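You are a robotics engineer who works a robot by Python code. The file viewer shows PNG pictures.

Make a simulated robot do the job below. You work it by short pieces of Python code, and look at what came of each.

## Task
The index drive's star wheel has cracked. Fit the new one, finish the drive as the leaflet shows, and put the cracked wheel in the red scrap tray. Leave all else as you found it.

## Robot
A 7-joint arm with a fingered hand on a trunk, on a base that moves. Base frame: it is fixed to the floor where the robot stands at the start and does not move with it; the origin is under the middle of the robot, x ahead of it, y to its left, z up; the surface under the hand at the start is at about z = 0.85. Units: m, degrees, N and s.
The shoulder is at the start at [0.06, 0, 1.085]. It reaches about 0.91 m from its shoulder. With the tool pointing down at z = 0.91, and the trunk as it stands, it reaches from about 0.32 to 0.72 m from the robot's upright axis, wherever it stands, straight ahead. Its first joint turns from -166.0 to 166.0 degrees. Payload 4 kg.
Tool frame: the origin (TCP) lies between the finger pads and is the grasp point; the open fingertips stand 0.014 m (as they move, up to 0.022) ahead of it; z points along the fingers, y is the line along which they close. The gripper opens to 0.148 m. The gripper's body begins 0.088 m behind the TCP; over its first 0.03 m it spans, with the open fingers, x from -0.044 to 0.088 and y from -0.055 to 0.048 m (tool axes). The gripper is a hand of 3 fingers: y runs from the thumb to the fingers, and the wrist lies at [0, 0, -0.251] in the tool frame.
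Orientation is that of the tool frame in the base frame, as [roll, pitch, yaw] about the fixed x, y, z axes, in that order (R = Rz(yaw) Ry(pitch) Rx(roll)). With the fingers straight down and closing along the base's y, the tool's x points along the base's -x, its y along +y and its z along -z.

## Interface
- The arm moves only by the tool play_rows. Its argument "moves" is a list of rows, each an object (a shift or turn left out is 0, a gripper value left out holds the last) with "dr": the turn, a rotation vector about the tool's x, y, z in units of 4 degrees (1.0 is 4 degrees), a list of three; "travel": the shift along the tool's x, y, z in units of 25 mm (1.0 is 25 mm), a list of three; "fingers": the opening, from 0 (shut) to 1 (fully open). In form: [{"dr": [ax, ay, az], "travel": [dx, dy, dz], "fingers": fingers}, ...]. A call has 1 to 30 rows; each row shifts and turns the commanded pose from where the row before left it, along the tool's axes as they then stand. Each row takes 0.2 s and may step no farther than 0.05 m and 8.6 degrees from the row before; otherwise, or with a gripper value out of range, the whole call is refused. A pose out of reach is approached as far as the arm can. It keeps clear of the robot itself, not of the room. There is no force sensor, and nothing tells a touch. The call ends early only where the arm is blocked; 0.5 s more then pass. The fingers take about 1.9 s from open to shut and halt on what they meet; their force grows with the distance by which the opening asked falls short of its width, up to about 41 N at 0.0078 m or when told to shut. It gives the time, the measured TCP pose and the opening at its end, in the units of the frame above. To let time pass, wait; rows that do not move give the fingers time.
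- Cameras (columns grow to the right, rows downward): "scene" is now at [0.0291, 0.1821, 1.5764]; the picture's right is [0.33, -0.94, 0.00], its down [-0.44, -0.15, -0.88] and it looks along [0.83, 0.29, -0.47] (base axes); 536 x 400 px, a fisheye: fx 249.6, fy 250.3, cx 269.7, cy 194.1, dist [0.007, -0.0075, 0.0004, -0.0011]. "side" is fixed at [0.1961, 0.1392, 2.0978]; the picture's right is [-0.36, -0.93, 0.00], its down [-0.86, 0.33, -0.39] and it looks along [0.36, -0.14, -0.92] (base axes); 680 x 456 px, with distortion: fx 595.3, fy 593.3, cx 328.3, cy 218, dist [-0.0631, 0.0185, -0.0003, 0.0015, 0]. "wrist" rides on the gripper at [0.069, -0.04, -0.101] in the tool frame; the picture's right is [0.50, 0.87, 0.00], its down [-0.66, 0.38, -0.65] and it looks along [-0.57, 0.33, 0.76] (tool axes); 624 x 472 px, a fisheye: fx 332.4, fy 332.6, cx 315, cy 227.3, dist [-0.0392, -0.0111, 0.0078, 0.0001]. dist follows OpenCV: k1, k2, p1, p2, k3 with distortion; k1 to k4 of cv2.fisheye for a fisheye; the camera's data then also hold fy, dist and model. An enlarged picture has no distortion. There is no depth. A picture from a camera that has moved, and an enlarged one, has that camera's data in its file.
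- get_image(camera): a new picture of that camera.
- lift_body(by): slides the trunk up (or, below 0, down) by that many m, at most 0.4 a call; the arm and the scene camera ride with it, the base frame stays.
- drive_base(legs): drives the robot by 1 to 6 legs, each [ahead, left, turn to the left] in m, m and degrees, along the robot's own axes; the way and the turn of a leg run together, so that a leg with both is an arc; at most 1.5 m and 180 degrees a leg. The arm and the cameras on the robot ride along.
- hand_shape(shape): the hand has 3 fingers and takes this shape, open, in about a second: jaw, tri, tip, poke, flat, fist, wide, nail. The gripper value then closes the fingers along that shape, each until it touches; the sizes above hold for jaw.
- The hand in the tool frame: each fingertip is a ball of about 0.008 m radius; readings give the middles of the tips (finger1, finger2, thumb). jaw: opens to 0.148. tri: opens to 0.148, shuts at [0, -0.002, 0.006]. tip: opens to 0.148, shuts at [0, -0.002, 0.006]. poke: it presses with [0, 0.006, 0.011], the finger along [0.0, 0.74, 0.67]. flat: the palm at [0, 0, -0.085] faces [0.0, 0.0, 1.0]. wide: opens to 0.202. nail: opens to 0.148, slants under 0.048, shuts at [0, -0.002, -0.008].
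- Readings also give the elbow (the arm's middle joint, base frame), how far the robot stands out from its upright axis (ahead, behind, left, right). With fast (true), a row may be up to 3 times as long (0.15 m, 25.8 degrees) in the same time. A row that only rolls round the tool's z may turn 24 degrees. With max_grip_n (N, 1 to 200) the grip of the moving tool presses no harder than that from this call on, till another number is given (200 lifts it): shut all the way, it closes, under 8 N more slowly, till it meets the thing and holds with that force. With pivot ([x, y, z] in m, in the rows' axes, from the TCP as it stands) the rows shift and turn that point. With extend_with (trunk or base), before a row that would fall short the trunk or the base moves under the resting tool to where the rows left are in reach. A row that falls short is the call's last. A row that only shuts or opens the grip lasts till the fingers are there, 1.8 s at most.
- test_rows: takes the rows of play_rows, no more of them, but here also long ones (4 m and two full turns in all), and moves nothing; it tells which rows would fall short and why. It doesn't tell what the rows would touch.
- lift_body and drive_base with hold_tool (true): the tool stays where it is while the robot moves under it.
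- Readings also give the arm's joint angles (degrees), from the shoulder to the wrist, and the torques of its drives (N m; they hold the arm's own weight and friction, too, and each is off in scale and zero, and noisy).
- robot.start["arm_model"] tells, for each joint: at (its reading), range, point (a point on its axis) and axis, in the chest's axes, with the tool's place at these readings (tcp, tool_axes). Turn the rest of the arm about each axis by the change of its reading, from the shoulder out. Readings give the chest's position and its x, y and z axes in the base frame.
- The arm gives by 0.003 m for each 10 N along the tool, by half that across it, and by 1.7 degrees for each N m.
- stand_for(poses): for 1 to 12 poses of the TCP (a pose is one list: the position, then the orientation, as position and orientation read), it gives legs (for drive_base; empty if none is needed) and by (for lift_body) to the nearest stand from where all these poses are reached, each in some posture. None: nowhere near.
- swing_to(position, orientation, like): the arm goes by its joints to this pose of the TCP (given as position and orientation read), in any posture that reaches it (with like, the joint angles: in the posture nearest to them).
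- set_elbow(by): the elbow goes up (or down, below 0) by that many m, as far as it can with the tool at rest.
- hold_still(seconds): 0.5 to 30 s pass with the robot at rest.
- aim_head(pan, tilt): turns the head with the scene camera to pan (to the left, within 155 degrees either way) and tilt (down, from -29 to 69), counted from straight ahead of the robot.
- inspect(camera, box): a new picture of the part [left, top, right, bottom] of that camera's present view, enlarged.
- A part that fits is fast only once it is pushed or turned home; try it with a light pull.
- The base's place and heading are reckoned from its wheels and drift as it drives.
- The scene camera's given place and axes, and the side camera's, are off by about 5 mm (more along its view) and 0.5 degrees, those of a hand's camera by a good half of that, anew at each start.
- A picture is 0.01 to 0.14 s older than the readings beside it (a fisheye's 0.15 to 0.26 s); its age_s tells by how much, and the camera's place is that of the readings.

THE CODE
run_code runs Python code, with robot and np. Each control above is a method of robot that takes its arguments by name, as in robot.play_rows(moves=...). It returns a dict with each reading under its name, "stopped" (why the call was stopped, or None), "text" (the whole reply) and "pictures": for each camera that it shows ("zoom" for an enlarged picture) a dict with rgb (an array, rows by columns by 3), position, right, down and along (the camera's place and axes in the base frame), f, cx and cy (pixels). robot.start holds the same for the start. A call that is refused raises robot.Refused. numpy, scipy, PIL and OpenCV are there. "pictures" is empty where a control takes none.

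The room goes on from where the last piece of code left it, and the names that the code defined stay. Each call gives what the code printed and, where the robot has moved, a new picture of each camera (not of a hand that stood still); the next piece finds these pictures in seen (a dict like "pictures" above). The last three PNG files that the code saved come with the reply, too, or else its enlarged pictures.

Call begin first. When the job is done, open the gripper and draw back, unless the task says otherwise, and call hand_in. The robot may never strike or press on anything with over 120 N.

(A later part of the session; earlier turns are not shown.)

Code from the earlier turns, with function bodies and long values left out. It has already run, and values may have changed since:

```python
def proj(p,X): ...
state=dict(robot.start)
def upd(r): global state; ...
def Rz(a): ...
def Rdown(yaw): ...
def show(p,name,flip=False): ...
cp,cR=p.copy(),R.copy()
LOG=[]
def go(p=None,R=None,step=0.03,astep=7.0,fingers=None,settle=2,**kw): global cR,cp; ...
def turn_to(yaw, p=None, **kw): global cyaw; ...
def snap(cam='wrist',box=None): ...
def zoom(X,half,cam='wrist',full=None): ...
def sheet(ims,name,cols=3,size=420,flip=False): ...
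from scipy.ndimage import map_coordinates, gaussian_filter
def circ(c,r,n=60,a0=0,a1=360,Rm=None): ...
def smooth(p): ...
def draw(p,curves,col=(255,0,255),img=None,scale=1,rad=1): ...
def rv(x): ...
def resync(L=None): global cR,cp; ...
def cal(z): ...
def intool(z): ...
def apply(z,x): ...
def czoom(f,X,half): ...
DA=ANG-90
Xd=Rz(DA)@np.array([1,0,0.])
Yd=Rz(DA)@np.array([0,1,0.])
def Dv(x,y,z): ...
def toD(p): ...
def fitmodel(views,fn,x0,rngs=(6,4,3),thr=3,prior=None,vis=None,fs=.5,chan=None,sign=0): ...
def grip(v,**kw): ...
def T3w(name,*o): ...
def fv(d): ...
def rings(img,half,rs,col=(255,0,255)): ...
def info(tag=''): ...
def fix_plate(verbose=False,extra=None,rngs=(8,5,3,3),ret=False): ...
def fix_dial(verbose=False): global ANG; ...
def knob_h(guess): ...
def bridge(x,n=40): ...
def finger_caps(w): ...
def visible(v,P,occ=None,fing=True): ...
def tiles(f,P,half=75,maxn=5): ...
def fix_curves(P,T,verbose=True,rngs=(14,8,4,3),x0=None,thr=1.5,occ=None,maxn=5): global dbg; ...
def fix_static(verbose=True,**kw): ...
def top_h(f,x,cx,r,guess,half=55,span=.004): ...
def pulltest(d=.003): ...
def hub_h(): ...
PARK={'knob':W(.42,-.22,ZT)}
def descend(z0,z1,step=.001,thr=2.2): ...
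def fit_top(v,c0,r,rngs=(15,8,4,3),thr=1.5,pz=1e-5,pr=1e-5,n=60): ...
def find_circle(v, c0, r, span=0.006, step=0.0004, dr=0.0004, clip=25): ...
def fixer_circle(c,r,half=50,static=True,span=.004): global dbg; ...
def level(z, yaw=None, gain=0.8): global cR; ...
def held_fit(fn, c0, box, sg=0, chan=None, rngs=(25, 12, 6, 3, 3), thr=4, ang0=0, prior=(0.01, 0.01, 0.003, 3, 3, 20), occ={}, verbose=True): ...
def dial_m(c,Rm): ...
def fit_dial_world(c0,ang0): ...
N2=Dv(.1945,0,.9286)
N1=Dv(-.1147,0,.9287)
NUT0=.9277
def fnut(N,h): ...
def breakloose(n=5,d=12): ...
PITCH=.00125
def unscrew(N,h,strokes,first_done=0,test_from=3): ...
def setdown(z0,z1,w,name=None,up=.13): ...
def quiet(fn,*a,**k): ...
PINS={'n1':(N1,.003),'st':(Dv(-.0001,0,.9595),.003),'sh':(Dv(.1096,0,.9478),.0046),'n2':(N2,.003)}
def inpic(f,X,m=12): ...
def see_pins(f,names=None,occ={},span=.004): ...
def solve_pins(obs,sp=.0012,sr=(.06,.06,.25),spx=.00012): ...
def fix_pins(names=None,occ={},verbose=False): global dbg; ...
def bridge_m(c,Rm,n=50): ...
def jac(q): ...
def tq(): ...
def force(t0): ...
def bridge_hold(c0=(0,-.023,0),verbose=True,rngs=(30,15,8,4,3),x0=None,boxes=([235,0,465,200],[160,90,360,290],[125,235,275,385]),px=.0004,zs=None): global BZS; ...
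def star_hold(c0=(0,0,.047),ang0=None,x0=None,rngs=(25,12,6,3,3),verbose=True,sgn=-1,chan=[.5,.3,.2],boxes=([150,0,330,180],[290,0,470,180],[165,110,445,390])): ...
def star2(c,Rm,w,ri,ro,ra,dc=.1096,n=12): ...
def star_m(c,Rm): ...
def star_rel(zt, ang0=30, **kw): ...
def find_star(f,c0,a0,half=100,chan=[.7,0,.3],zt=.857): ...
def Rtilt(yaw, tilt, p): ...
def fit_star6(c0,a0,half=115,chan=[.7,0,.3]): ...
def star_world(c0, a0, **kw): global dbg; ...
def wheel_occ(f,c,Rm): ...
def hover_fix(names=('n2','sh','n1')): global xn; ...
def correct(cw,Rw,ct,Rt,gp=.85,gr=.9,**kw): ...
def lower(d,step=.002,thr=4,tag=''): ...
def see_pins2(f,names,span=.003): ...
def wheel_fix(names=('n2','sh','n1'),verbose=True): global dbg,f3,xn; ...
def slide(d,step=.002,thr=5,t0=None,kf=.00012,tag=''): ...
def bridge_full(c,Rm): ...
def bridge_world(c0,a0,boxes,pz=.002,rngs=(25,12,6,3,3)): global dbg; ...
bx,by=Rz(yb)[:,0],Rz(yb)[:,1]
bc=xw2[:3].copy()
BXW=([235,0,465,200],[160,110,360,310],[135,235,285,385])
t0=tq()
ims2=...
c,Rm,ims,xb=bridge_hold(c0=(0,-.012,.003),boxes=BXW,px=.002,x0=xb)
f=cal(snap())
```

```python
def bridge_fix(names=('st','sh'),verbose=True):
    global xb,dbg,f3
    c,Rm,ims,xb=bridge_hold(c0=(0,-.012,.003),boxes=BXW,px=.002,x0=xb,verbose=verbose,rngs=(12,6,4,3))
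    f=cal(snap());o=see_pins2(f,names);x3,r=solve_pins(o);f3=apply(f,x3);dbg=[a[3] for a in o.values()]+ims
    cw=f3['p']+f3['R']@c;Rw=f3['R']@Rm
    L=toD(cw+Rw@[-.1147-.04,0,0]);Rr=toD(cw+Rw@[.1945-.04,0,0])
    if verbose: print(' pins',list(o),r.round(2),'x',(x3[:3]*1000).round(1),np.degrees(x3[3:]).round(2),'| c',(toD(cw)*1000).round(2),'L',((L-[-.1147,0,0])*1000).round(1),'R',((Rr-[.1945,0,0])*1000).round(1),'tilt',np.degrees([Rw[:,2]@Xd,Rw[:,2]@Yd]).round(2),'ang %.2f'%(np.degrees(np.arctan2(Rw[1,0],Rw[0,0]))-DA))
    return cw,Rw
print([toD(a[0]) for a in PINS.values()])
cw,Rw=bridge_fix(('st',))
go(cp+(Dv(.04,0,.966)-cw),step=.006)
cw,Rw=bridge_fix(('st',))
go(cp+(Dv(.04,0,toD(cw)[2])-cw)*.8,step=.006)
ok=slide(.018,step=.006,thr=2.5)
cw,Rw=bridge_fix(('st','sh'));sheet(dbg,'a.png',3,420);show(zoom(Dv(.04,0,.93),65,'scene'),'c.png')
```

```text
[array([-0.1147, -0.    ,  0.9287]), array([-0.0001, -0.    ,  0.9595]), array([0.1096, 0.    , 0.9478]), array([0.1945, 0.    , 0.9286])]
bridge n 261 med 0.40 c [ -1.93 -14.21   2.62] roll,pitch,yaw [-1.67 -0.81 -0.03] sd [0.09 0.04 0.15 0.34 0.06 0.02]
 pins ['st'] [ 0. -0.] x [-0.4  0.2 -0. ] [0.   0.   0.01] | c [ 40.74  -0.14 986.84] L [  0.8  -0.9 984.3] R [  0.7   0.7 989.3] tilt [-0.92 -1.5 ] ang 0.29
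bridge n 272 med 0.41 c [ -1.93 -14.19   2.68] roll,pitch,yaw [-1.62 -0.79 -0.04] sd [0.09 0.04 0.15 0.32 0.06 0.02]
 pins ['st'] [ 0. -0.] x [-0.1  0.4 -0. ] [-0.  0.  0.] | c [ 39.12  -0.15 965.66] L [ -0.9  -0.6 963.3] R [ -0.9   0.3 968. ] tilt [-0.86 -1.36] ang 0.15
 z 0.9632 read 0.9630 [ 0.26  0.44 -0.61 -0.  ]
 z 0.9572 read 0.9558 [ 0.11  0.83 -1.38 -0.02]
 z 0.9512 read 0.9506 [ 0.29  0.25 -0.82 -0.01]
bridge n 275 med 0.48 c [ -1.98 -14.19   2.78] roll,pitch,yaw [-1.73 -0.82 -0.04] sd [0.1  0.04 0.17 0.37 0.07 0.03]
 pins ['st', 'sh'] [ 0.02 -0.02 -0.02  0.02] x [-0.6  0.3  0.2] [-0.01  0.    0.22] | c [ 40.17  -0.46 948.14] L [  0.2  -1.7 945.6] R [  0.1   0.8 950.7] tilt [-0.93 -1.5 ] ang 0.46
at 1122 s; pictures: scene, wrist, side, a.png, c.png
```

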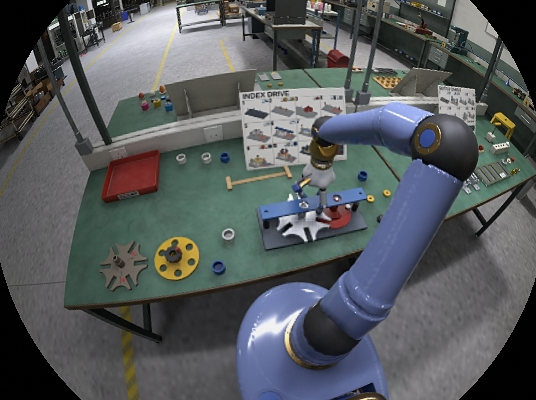

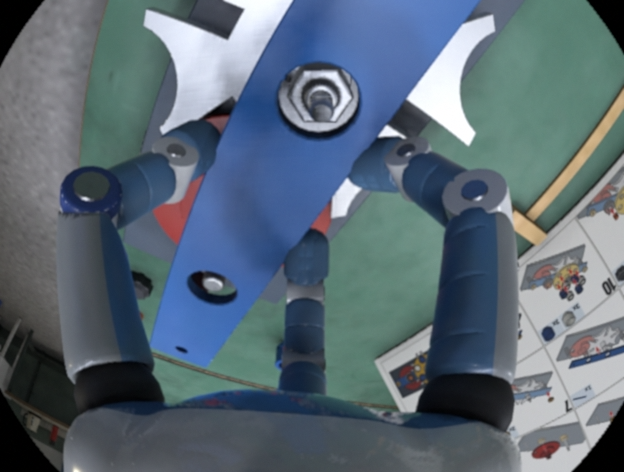

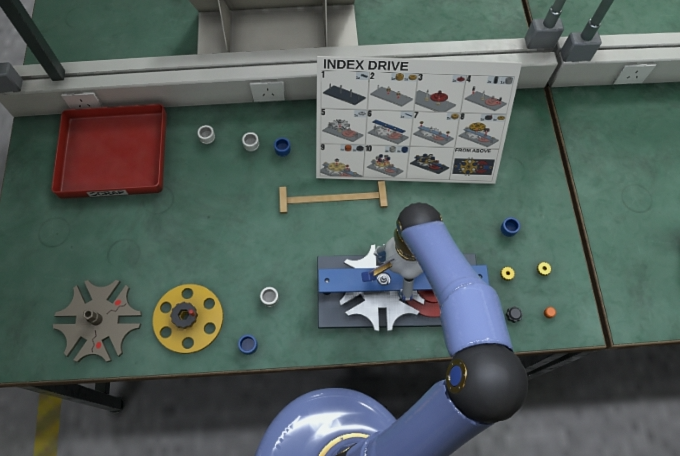

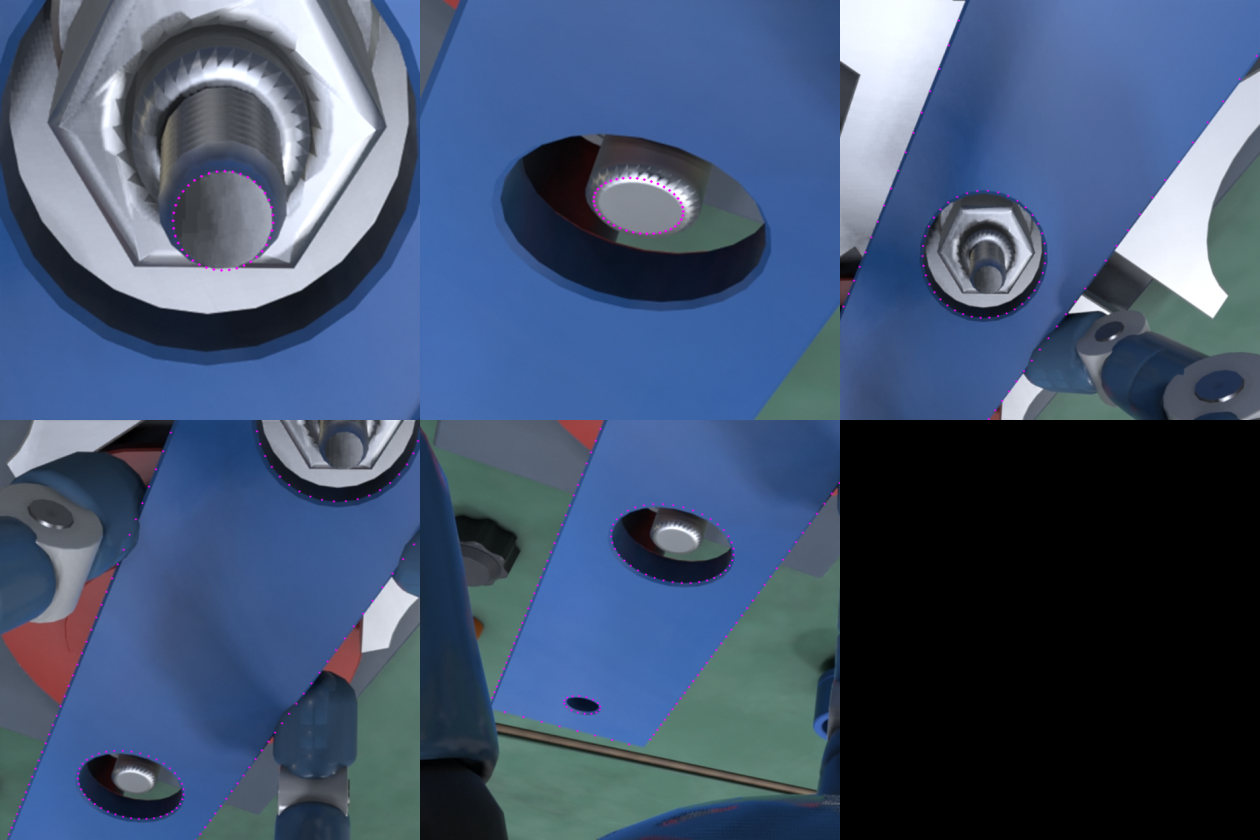

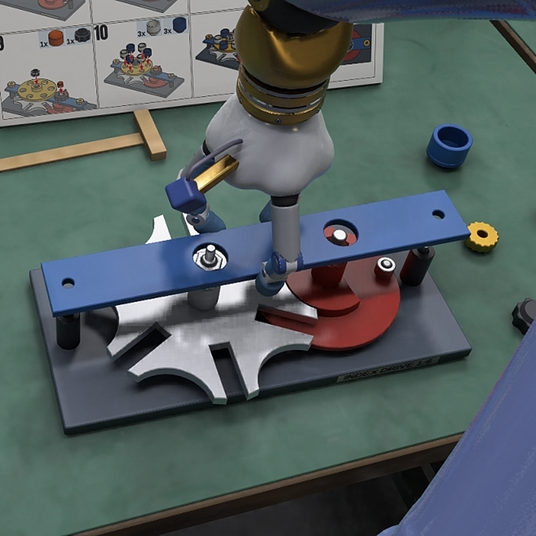

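```python
Rt=rv(np.radians(.7)*Xd)@Rz(DA)   # keep half of the doubtful roll
print(Rt[:,2]@Yd)
correct(cw,Rw,Dv(.04,0,.944),Rt,gp=.9,gr=.9)
cw,Rw=bridge_fix()
correct(cw,Rw,Dv(.04,0,.9385),Rt,gp=.9,gr=.6)
cw,Rw=bridge_fix()
ims=[zoom(Dv(x_,0,.93),h_,cam) for cam,h_ in (('scene',14),('side',22)) for x_ in (-.1147,.1945)]
sheet(ims+dbg[:2],'a.png',3,420)
```

```text
-0.012217000835247172
bridge n 266 med 0.36 c [ -1.9  -14.23   2.65] roll,pitch,yaw [-1.76 -0.77 -0.02] sd [0.08 0.04 0.13 0.32 0.05 0.02]
 pins ['st', 'sh'] [ 0.01  0.01  0.01 -0.01] x [-1.3 -0.1 -0.1] [ 0.   -0.   -0.03] | c [ 40.03   0.58 943.92] L [  0.    1.2 943.6] R [  0.   -0.  944.2] tilt [-0.12 -0.78] ang -0.23
bridge n 264 med 0.39 c [ -1.89 -14.22   2.62] roll,pitch,yaw [-1.71 -0.76 -0.02] sd [0.08 0.04 0.13 0.34 0.05 0.02]
 pins ['st', 'sh'] [ 0.   -0.02  0.01  0.01] x [-1.   0.5  0.3] [-0.01  0.    0.01] | c [ 40.05  -0.86 939.48] L [  0.   -0.2 939.1] R [  0.   -1.5 939.9] tilt [-0.15 -0.75] ang -0.25
at 1125 s; pictures: scene, wrist, side, a.png
```

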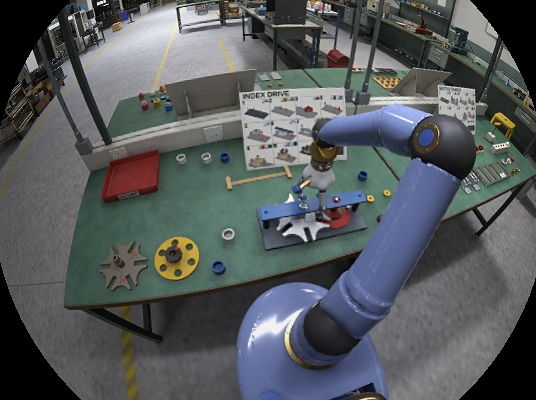

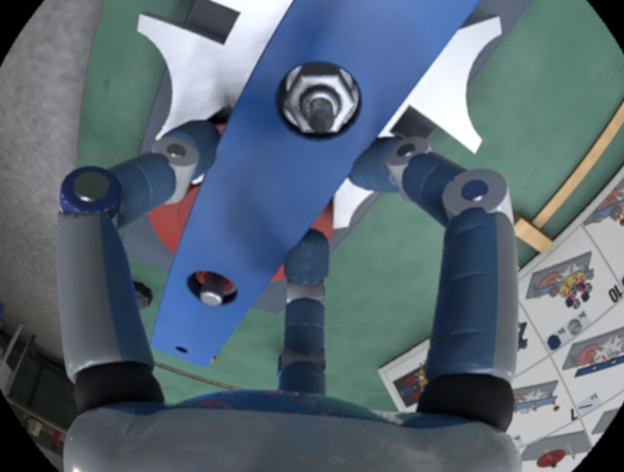

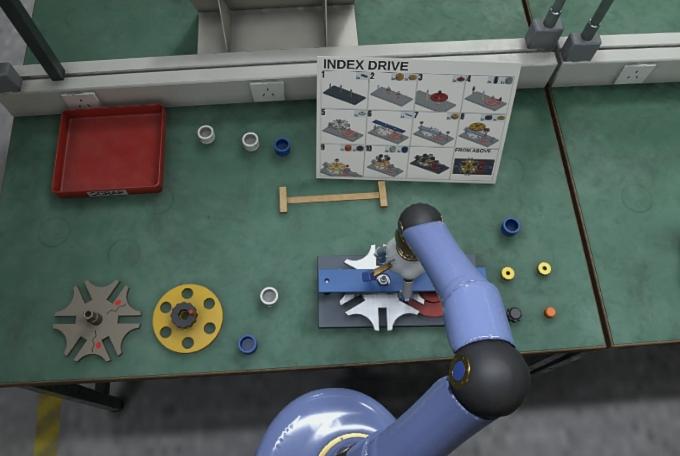

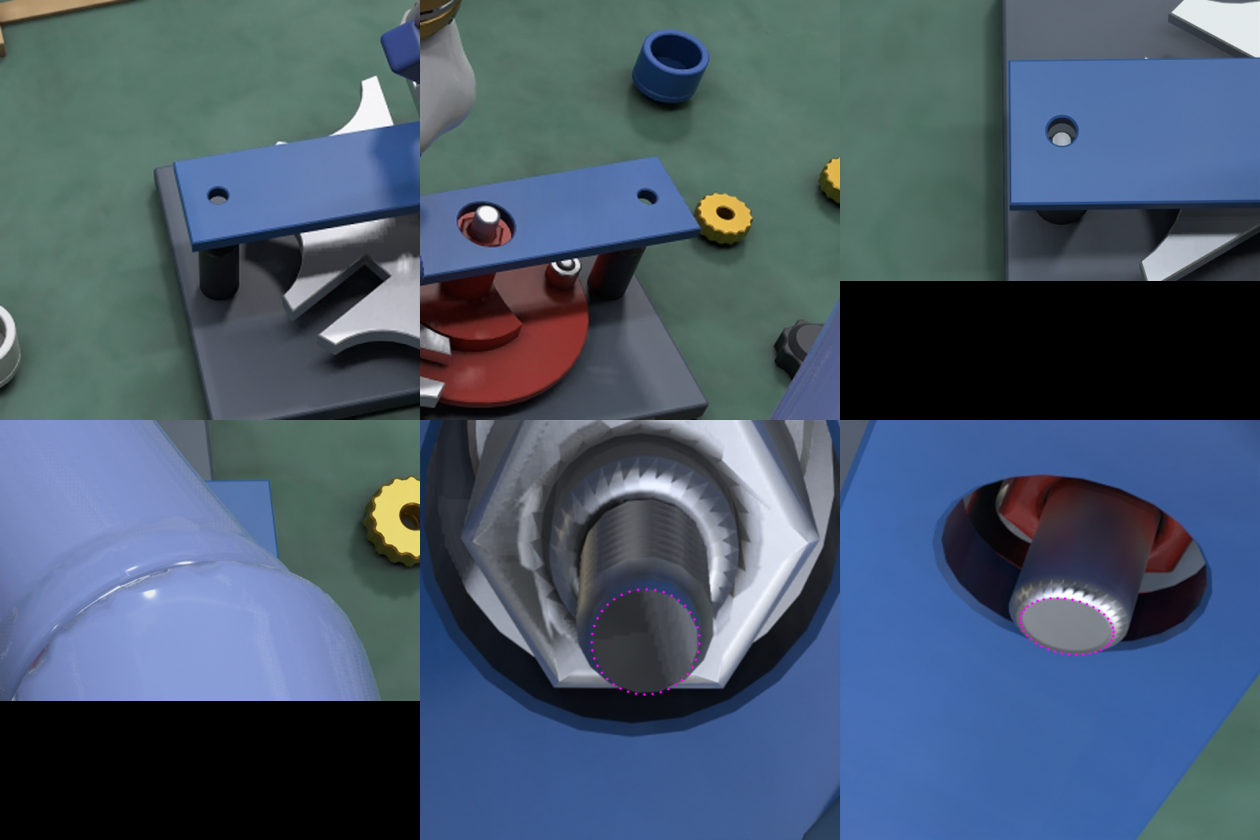

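```python
correct(cw,Rw,Dv(.04,0,.938),Rt,gp=.8,gr=.7)
cw,Rw=bridge_fix()
e=toD(cw)-[.04,0,0]
if np.linalg.norm(e[:2])>.0005: go(cp-.7*(e[0]*Xd+e[1]*Yd));cw,Rw=bridge_fix()
tB=tq()
ok=slide(.008,step=.002,thr=2.5,t0=tB)
cw,Rw=bridge_fix()
ims=[zoom(Dv(x_,0,.93),h_,cam) for cam,h_ in (('scene',14),('side',22)) for x_ in (-.1147,.1945)]
sheet(ims[:3]+dbg[:2]+[dbg[-1]],'a.png',3,420)
```

```text
bridge n 268 med 0.46 c [ -1.96 -14.18   2.74] roll,pitch,yaw [-1.72 -0.67 -0.04] sd [0.08 0.04 0.15 0.36 0.06 0.02]
 pins ['st', 'sh'] [ 0.03  0.01 -0.02 -0.  ] x [-1.6 -0.4 -0.2] [ 0.   -0.    0.18] | c [ 40.48  -0.23 938.09] L [  0.5  -0.6 938.5] R [  0.5   0.1 937.7] tilt [ 0.16 -0.92] ang 0.13
bridge n 261 med 0.38 c [ -1.89 -14.25   2.61] roll,pitch,yaw [-1.82 -0.74 -0.  ] sd [0.07 0.03 0.13 0.35 0.05 0.02]
 pins ['st', 'sh'] [ 0.01  0.02 -0.   -0.02] x [-1.2 -0.  -0.5] [ 0.01 -0.    0.01] | c [ 39.98  -0.24 938.06] L [ -0.   -0.2 938.3] R [ -0.   -0.2 937.8] tilt [ 0.1  -1.02] ang -0.00
 z 0.9392 read 0.9385 [ 0.12  0.02 -0.07  0.  ]
 z 0.9372 read 0.9356 [ 0.32  0.02  0.15 -0.01]
 z 0.9352 read 0.9347 [ 0.9   0.06  0.2  -0.01]
 z 0.9332 read 0.9317 [ 0.04  0.03  0.11 -0.01]
bridge n 248 med 0.26 c [ -2.71 -14.3    2.09] roll,pitch,yaw [-1.07 -0.76 -0.01] sd [0.09 0.03 0.11 0.23 0.05 0.02]
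 pins ['st', 'sh'] [-0.01 -0.03  0.02  0.02] x [-0.5  0.4  0.9] [-0.01  0.01 -0.05] | c [ 40.03   0.15 930.64] L [  0.   0. 931.] R [  0.    0.3 930.3] tilt [ 0.13 -0.26] ang 0.04
at 1129 s; pictures: scene, wrist, side, a.png
```

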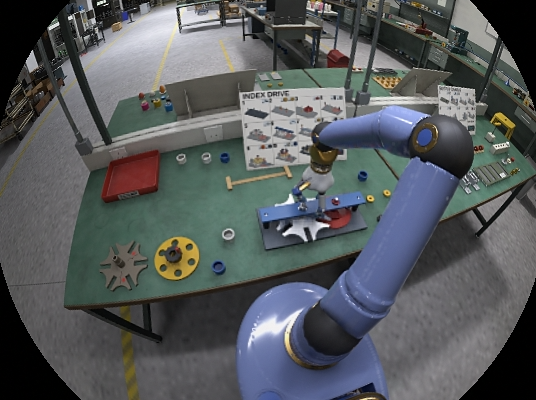

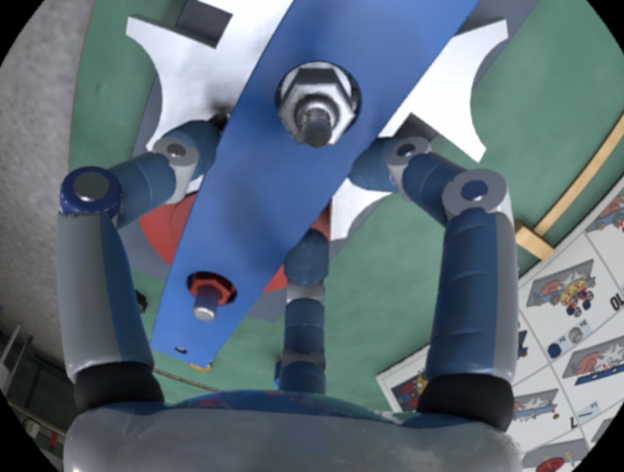

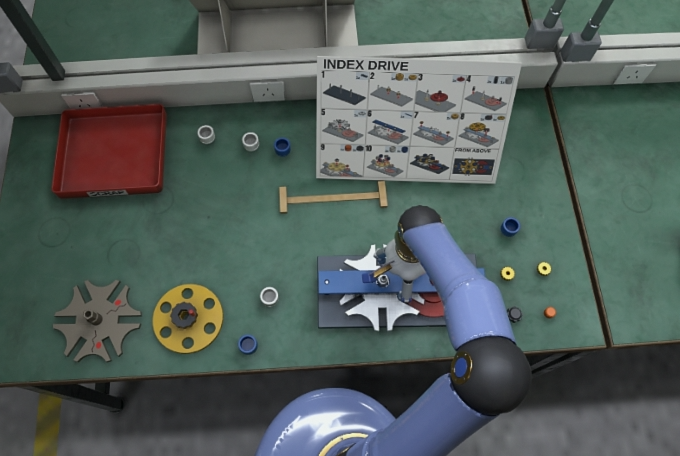

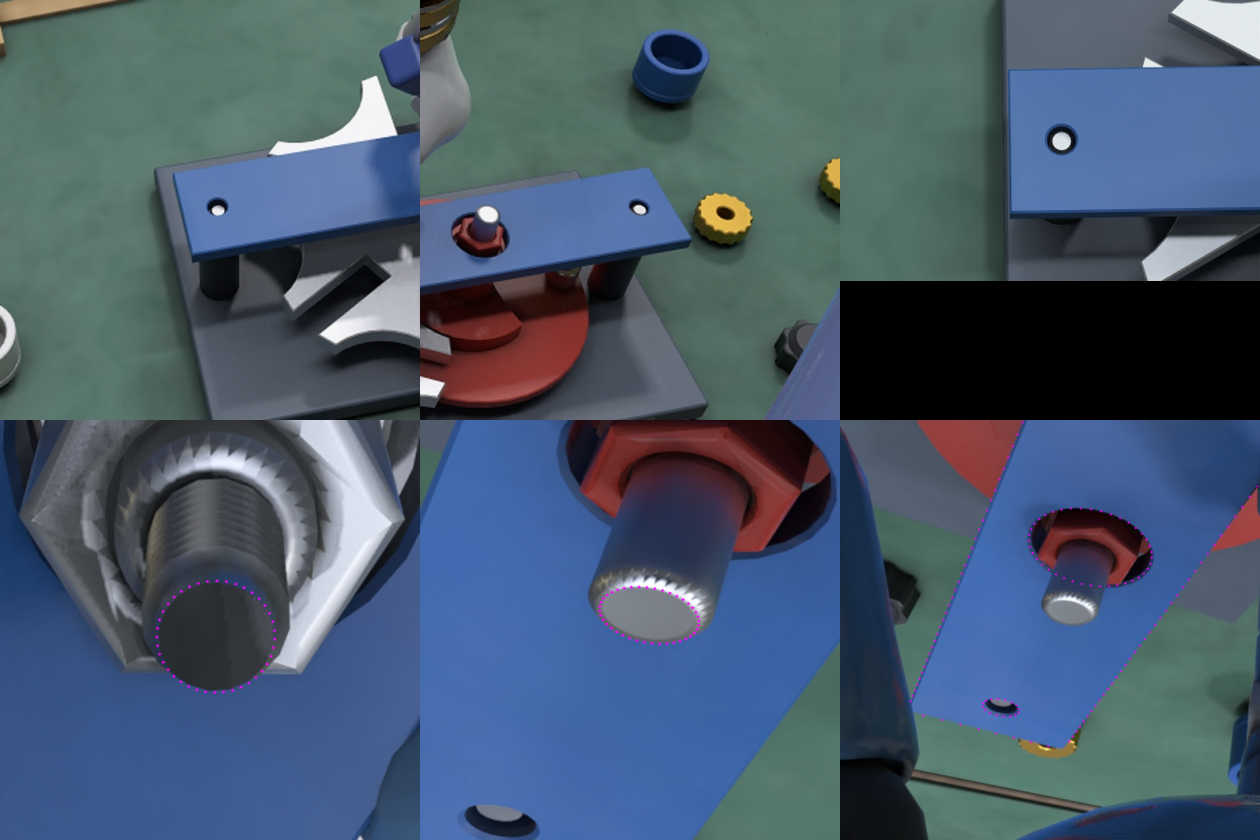

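```python
ok=slide(.022,step=.002,thr=4.5,t0=tB)
cw,Rw=bridge_fix()
ims=[zoom(Dv(x_,0,.92),h_,cam) for cam,h_ in (('scene',14),('side',22)) for x_ in (-.1147,.1945)]
sheet(ims[:3]+dbg[:2]+[dbg[-1]],'a.png',3,420)
```

```text
z 0.9312 read 0.9307 [ 0.43 -0.11 -0.18 -0.03]
 z 0.9292 read 0.9280 [ 0.36 -0.45  0.18 -0.01]
 z 0.9272 read 0.9251 [ 1.63 -0.7   0.07 -0.01]
 z 0.9252 read 0.9233 [ 0.08  0.11 -0.63  0.01]
 z 0.9232 read 0.9218 [ 0.11  0.17 -0.51  0.  ]
 z 0.9212 read 0.9197 [ 0.03  0.01  0.21 -0.01]
 z 0.9192 read 0.9186 [1.78 1.86 2.36 0.04]
 z 0.9172 read 0.9151 [0.56 0.82 0.05 0.01]
 z 0.9152 read 0.9160 [ 0.84  2.63  0.91 -0.  ]
 z 0.9132 read 0.9134 [ 2.3   2.89  3.68 -0.  ]
 z 0.9112 read 0.9133 [ 1.46  0.82  9.47 -0.01]
contact
bridge n 217 med 0.24 c [ -1.83 -14.29   0.63] roll,pitch,yaw [ 0.53 -0.8  -0.25] sd [0.07 0.03 0.12 0.25 0.05 0.02]
 pins ['st', 'sh'] [-0. -0.  0.  0.] x [-0.1 -0.5  0.3] [-0.    0.   -0.02] | c [ 39.49  -0.61 912.56] L [ -0.5  -0.2 912.5] R [ -0.5  -1.  912.6] tilt [-0.03  1.48] ang -0.15
at 1138 s; pictures: scene, wrist, side, a.png
```

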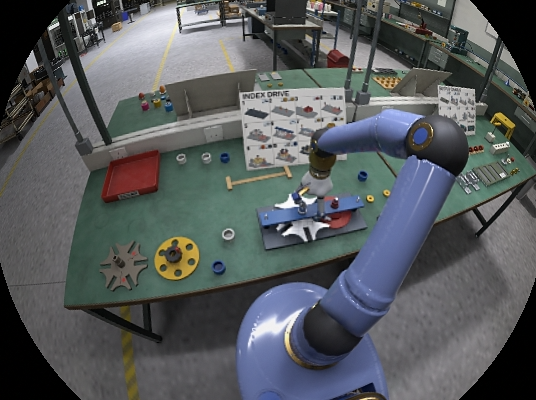

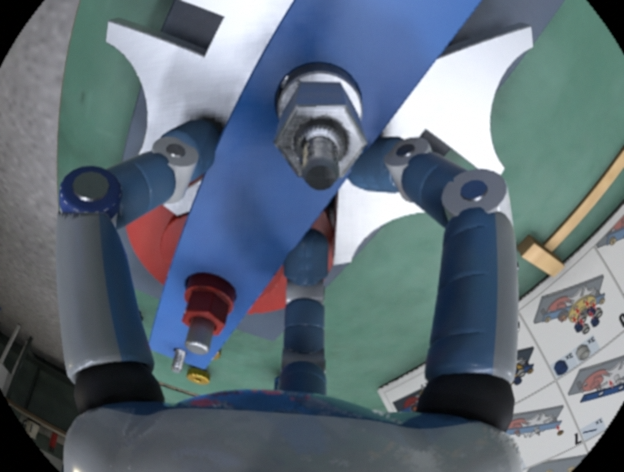

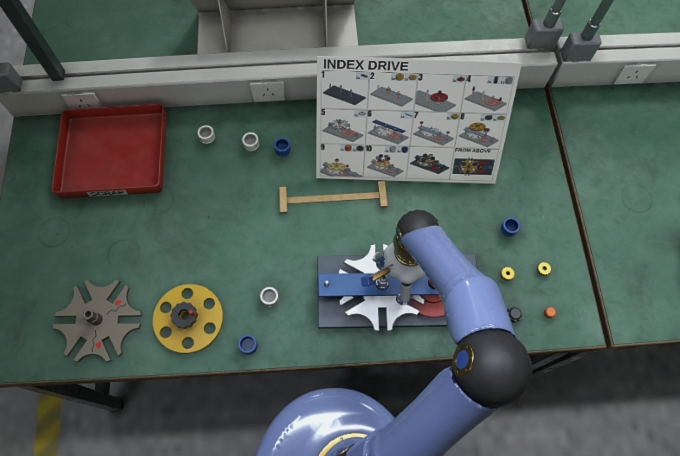

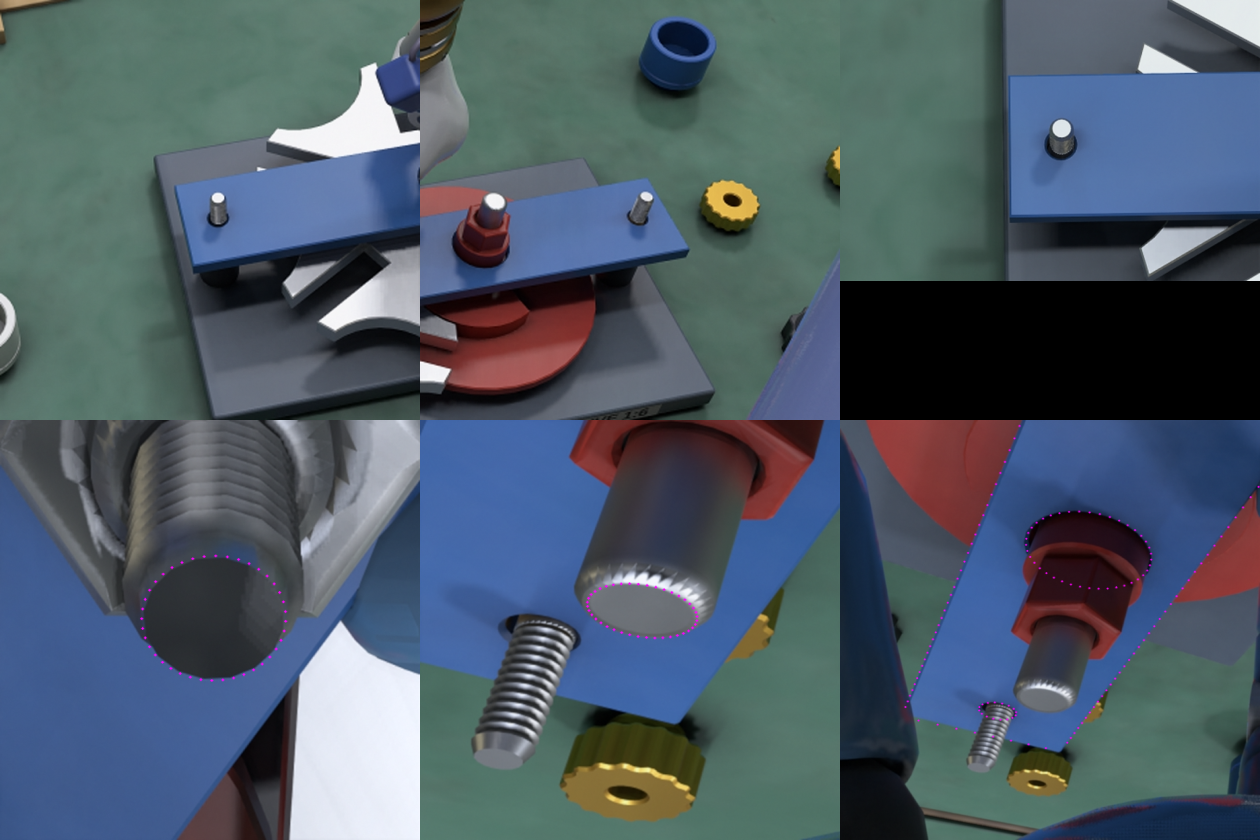

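```python
go(cp+[0,0,.002],settle=1)
grip(fv(.085));go(cp+[0,0,.03],step=.006);LOG.clear()
go(cp+[0,0,.05]);go(cp+[0,0,.01]);go(cp+[0,0,.01]);resync()
show(zoom(Dv(.04,0,.91),55,'scene'),'c.png')
print(PARK,N1,N2,NUT0,PITCH)
n1=np.array(PARK['nut1']);print(n1)
```

```text
resync 3 [-2.2302  1.4372 -3.689 ] [-0.2268  0.0819  0.1289]
{'knob': array([ 0.332 , -0.3349,  0.85  ]), 'cap': array([ 0.3091, -0.409 ,  0.85  ]), 'dial': array([0.5746, 0.3206, 0.85  ]), 'n1': array([ 0.4196, -0.3624,  0.85  ]), 'n2': array([ 0.4014, -0.4429,  0.85  ]), 'old': array([0.6408, 0.5066, 0.85  ])} [0.5242 0.0207 0.9287] [ 0.4178 -0.2696  0.9286] 0.9277 0.00125
Traceback (most recent call last):
  File "code124", line 6, in <module>
    n1=np.array(PARK['nut1']);print(n1)
                ~~~~^^^^^^^^
KeyError: 'nut1'
at 1144 s; pictures: scene, wrist, side, c.png
```

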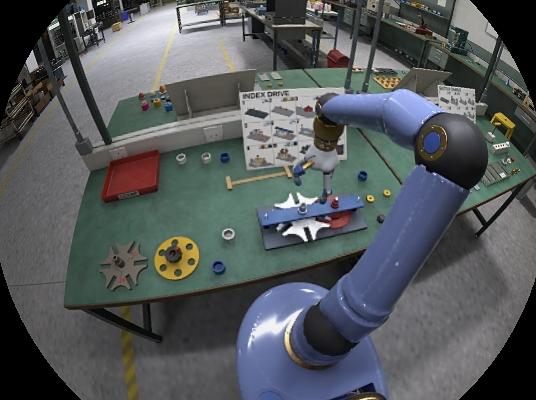

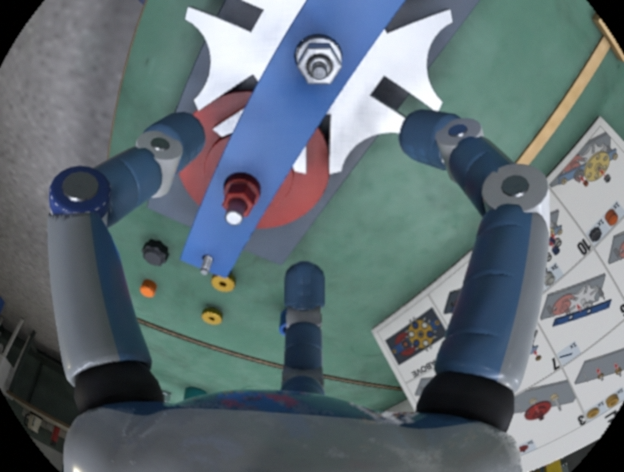

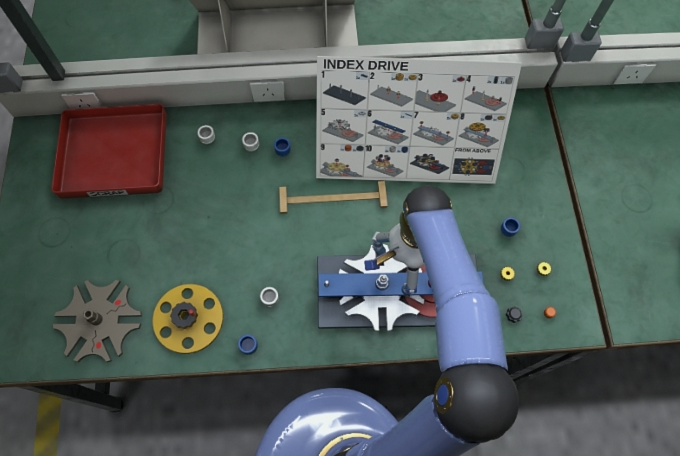

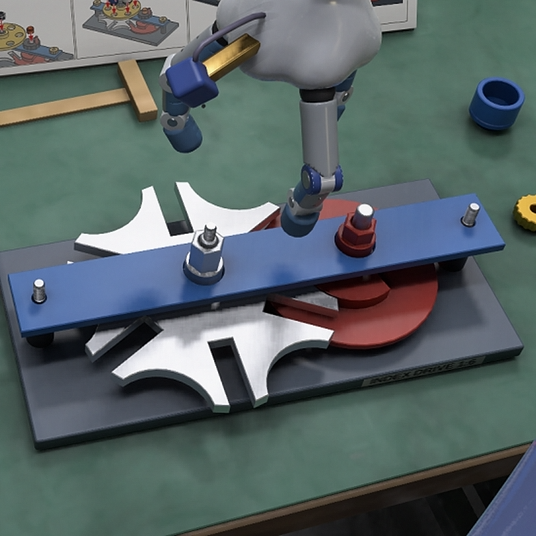

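```python
for k_,v_ in PARK.items(): print(k_,toD(v_).round(4))
def locate_top(c,r,half=35,span=.006,tag=''):
    f=cal(snap());v=czoom(f,c,half);c0=find_circle(v,c,r,span,.0003,.0003)
    k_=quiet(fit_top,v,c0,r,(5,3),pr=.0003)
    return k_[:3],v,draw(v,[circ(k_[:3],k_[3])]),k_[3]
n1=np.r_[PARK['n1'][:2],.8645]
grip(fv(.046))
turn_to(-110,np.r_[n1[:2],1.0]);go(np.r_[n1[:2],.94]);info()
k1,v1,im1,r1=locate_top(n1,.005);print(k1,r1,v1['p'])
show(snap('wrist'),'a.png');sheet([im1],'b.png',1,500)
```

```text
knob [ 0.2853 -0.0581  0.85  ]
cap [ 0.3628 -0.0541  0.85  ]
dial [-0.4137 -0.0558  0.85  ]
n1 [0.281  0.0336 0.85  ]
n2 [0.3629 0.0442 0.85  ]
old [-0.611  -0.0576  0.85  ]
 lag [ 2.8 -0.7  3.2] dyaw 0.0 w 0.0458 tq [0.41, -25.23, 4.52, -6.18, 0.1, -0.02, -0.06] q7 -16.4
[ 0.4196 -0.3627  0.8645] 0.005018857399934612 [ 0.4226 -0.3628  0.9429]
at 1149 s; pictures: scene, wrist, side, a.png, b.png
```

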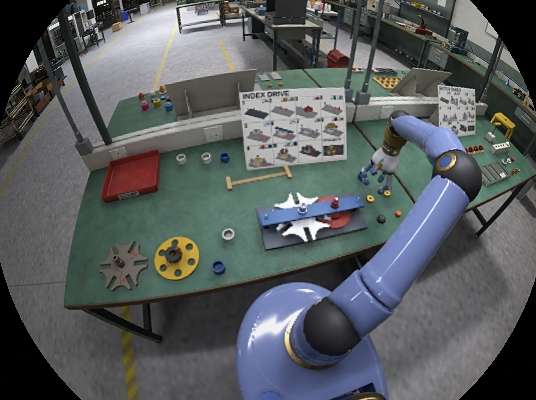

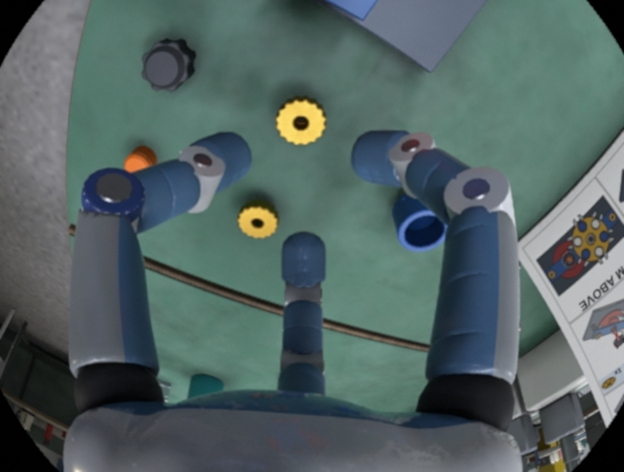

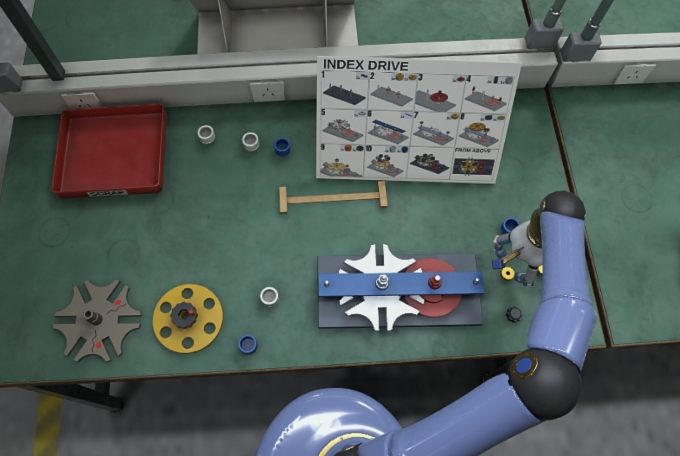

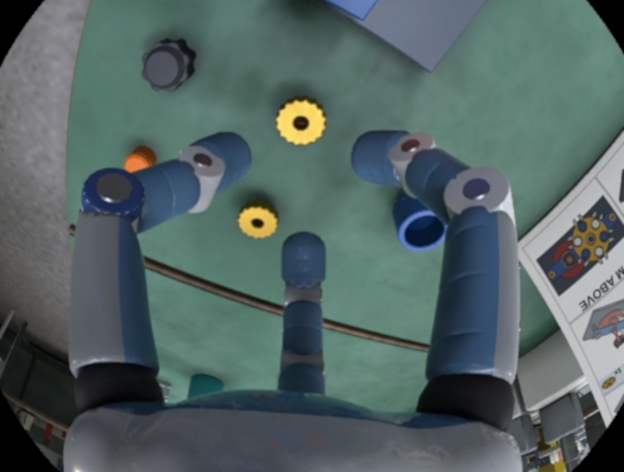

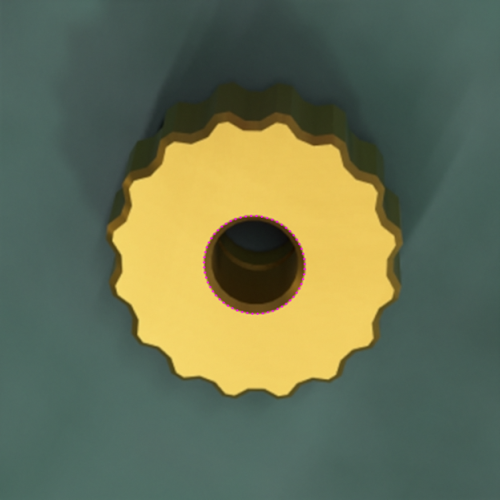

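```python
def pick_round(c,r,dz,w_exp,force_n=12,half=35,hover=.022,lift=.03):
    k,v,im,rr=locate_top(c,r,half,.004);assert abs(rr-r)<.0006
    go(cp+(k+[0,0,hover]-v['p']),step=.015,settle=3)
    for i in range(3):
        k,v,im,rr=locate_top(k,r,half+8,.003);e=k+[0,0,hover]-v['p'];print(' e',(e*1000).round(1),'r %.4f'%rr,'k',k,'tilt',np.degrees(v['R'][:2,2]).round(2))
        if np.linalg.norm(e[:2])<.0006: break
        go(cp+.8*e,settle=3)
    ok=quiet(slide,hover-dz-e[2]*(i<2 or np.linalg.norm(e[:2])<.0006),step=.005,thr=3,kf=0)
    k2,v,im2,rr=locate_top(k,r,half+12,.003);e=k2+[0,0,dz]-v['p'];print(' at grip e',(e*1000).round(1),'free',ok)
    if not ok or np.linalg.norm(e)>.003: return None,[im,im2]
    if np.linalg.norm(e)>.0007: go(cp+.8*e,settle=3)
    a=intool(snap('wrist',[255,150,345,240]))
    grip(0,max_grip_n=force_n);print(' width',state['grip_width'],state['fingertips'])
    assert abs(state['grip_width']-w_exp)<.006,'grip width'
    b=intool(snap('wrist',[255,150,345,240]))
    go(cp+[0,0,lift],step=.006);d=intool(snap('wrist',[255,150,345,240]));print(' lifted',state['grip_width'])
    return k2,[im,im2,a,b,d]
k,ims=pick_round(k1,.005,.004,.027)
sheet(ims,'a.png',3,420)
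```

```text
e [ 2.4 -1.4  1.1] r 0.0050 k [ 0.4207 -0.3626  0.8645] tilt [-0.28  0.3 ]
 e [ 0.5  0.2 -0. ] r 0.0050 k [ 0.4196 -0.3629  0.8645] tilt [-0.26  0.29]
 at grip e [ 0.4  0.8 -0.1] free True
 width 0.026 [[0.0168, 0.0098, 0.006], [-0.0184, 0.0112, 0.0063], [0.0006, -0.0197, 0.0058]]
 lifted 0.0262
at 1158 s; pictures: scene, wrist, side, a.png
```

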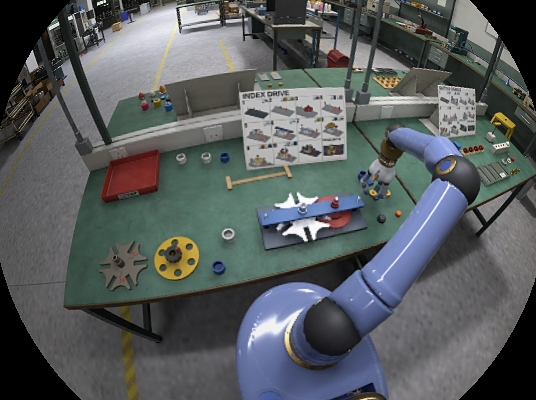

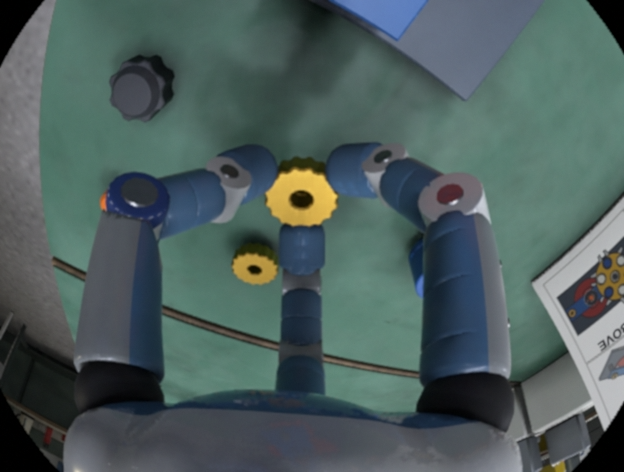

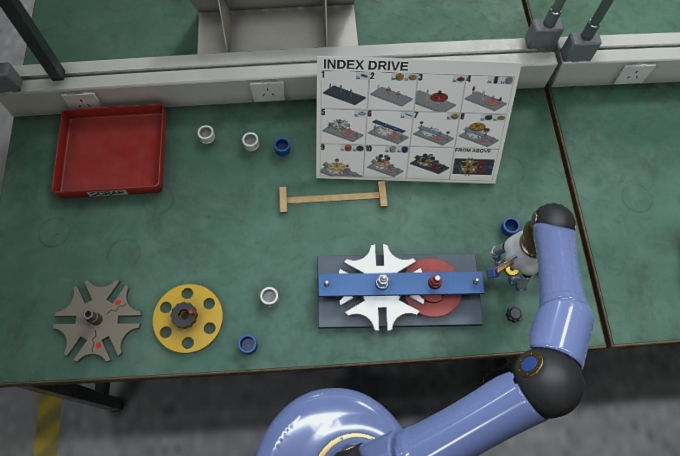

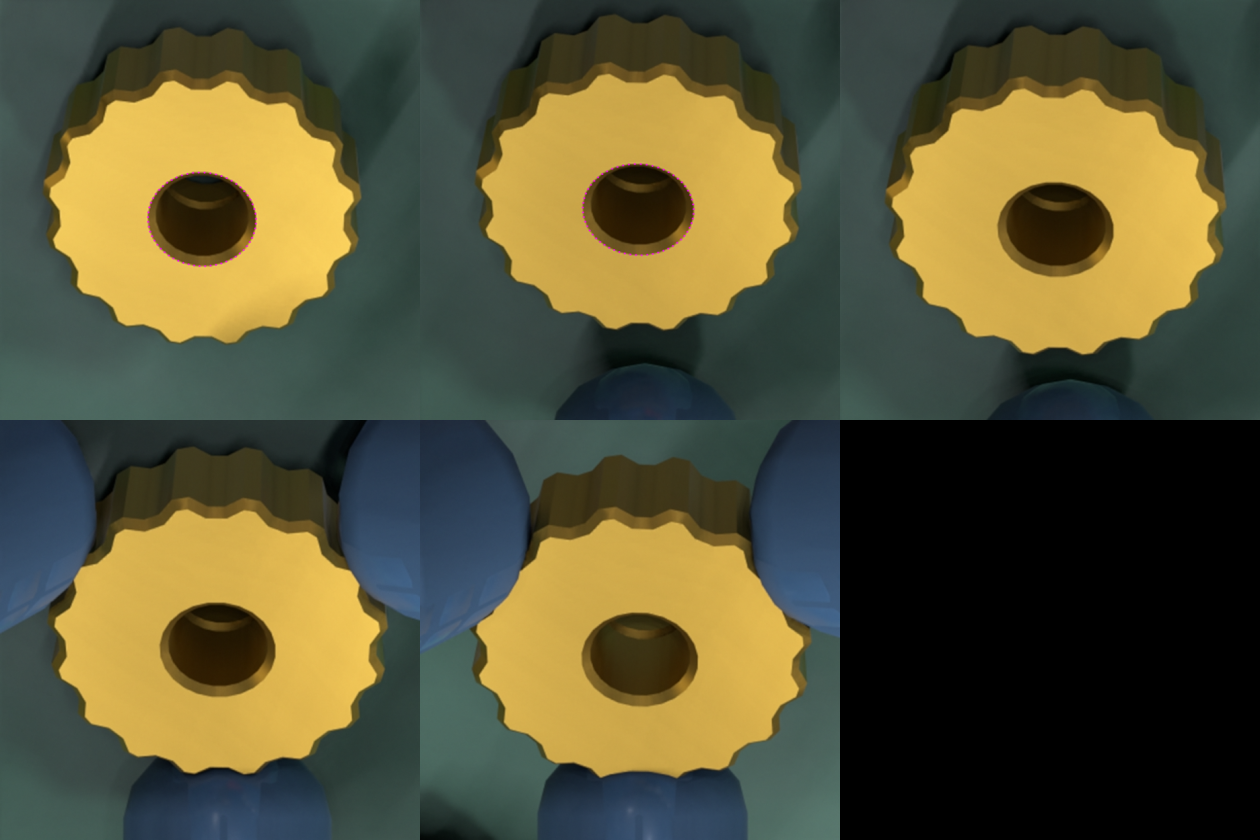

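```python
def in_hand(r,zt,box=[255,150,345,240],c0=(0,0),span=.003):
    v=intool(snap('wrist',box));g=smooth(v);best=None;t=np.radians(np.arange(0,360,8))
    gs=np.arange(-span,span+1e-9,.0002);gx,gy=[a.ravel() for a in np.meshgrid(gs+c0[0],gs+c0[1])]
    def smp(rr):
        P=np.stack([gx[:,None]+rr*np.cos(t),gy[:,None]+rr*np.sin(t),np.full((len(gx),len(t)),zt)],-1).reshape(-1,3);uv=proj(v,P)
        return np.stack([map_coordinates(g[...,c],uv.T[::-1],order=1,mode='nearest') for c in range(3)],-1).reshape(len(gx),len(t),3)
    i=np.linalg.norm(smp(r-.0003)-smp(r+.0003),axis=2).clip(0,40).mean(1).argmax()
    k_=quiet(fitmodel,[v],lambda x:[circ([x[0],x[1],zt],x[2],50)],[gx[i],gy[i],r],(6,4),prior=[.01,.01,.0003])
    return np.array([k_[0],k_[1],zt]),k_[2],draw(v,[circ([k_[0],k_[1],zt],k_[2],50)])
h1,rr,im=in_hand(.005,.004);print(h1,rr)
go(np.r_[cp[:2],1.01],step=.02,settle=0)
turn_to(-40,np.r_[Dv(0,0,0)[:2],1.01],settle=0);turn_to(30,np.r_[N1[:2],1.0]);go(np.r_[N1[:2],.978]);info()
h1,rr,im2=in_hand(.005,.004);print(h1,rr)
f=cal(snap());o=see_pins2(f,['n1'],.005);print(o['n1'][1],f['p'],o['n1'][1]-o['n1'][0]['p'],np.degrees(f['R'][:2,2]))
sheet([im,im2,o['n1'][3]],'a.png',3,420)
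```

```text
[-0.0012  0.0009  0.004 ] 0.005036756982683381
 lag [1.1 0.6 2.4] dyaw -0.2 w 0.0256 tq [0.44, -15.51, 5.74, -5.28, 0.1, -0.07, -0.08] q7 -88.3
[-0.0012  0.0015  0.004 ] 0.0050253303842527006
[0.5229 0.0206 0.9287] [0.5248 0.0216 0.9805] [-0.0019 -0.0011 -0.0518] [-0.3984  0.2556]
at 1165 s; pictures: scene, wrist, side, a.png
```

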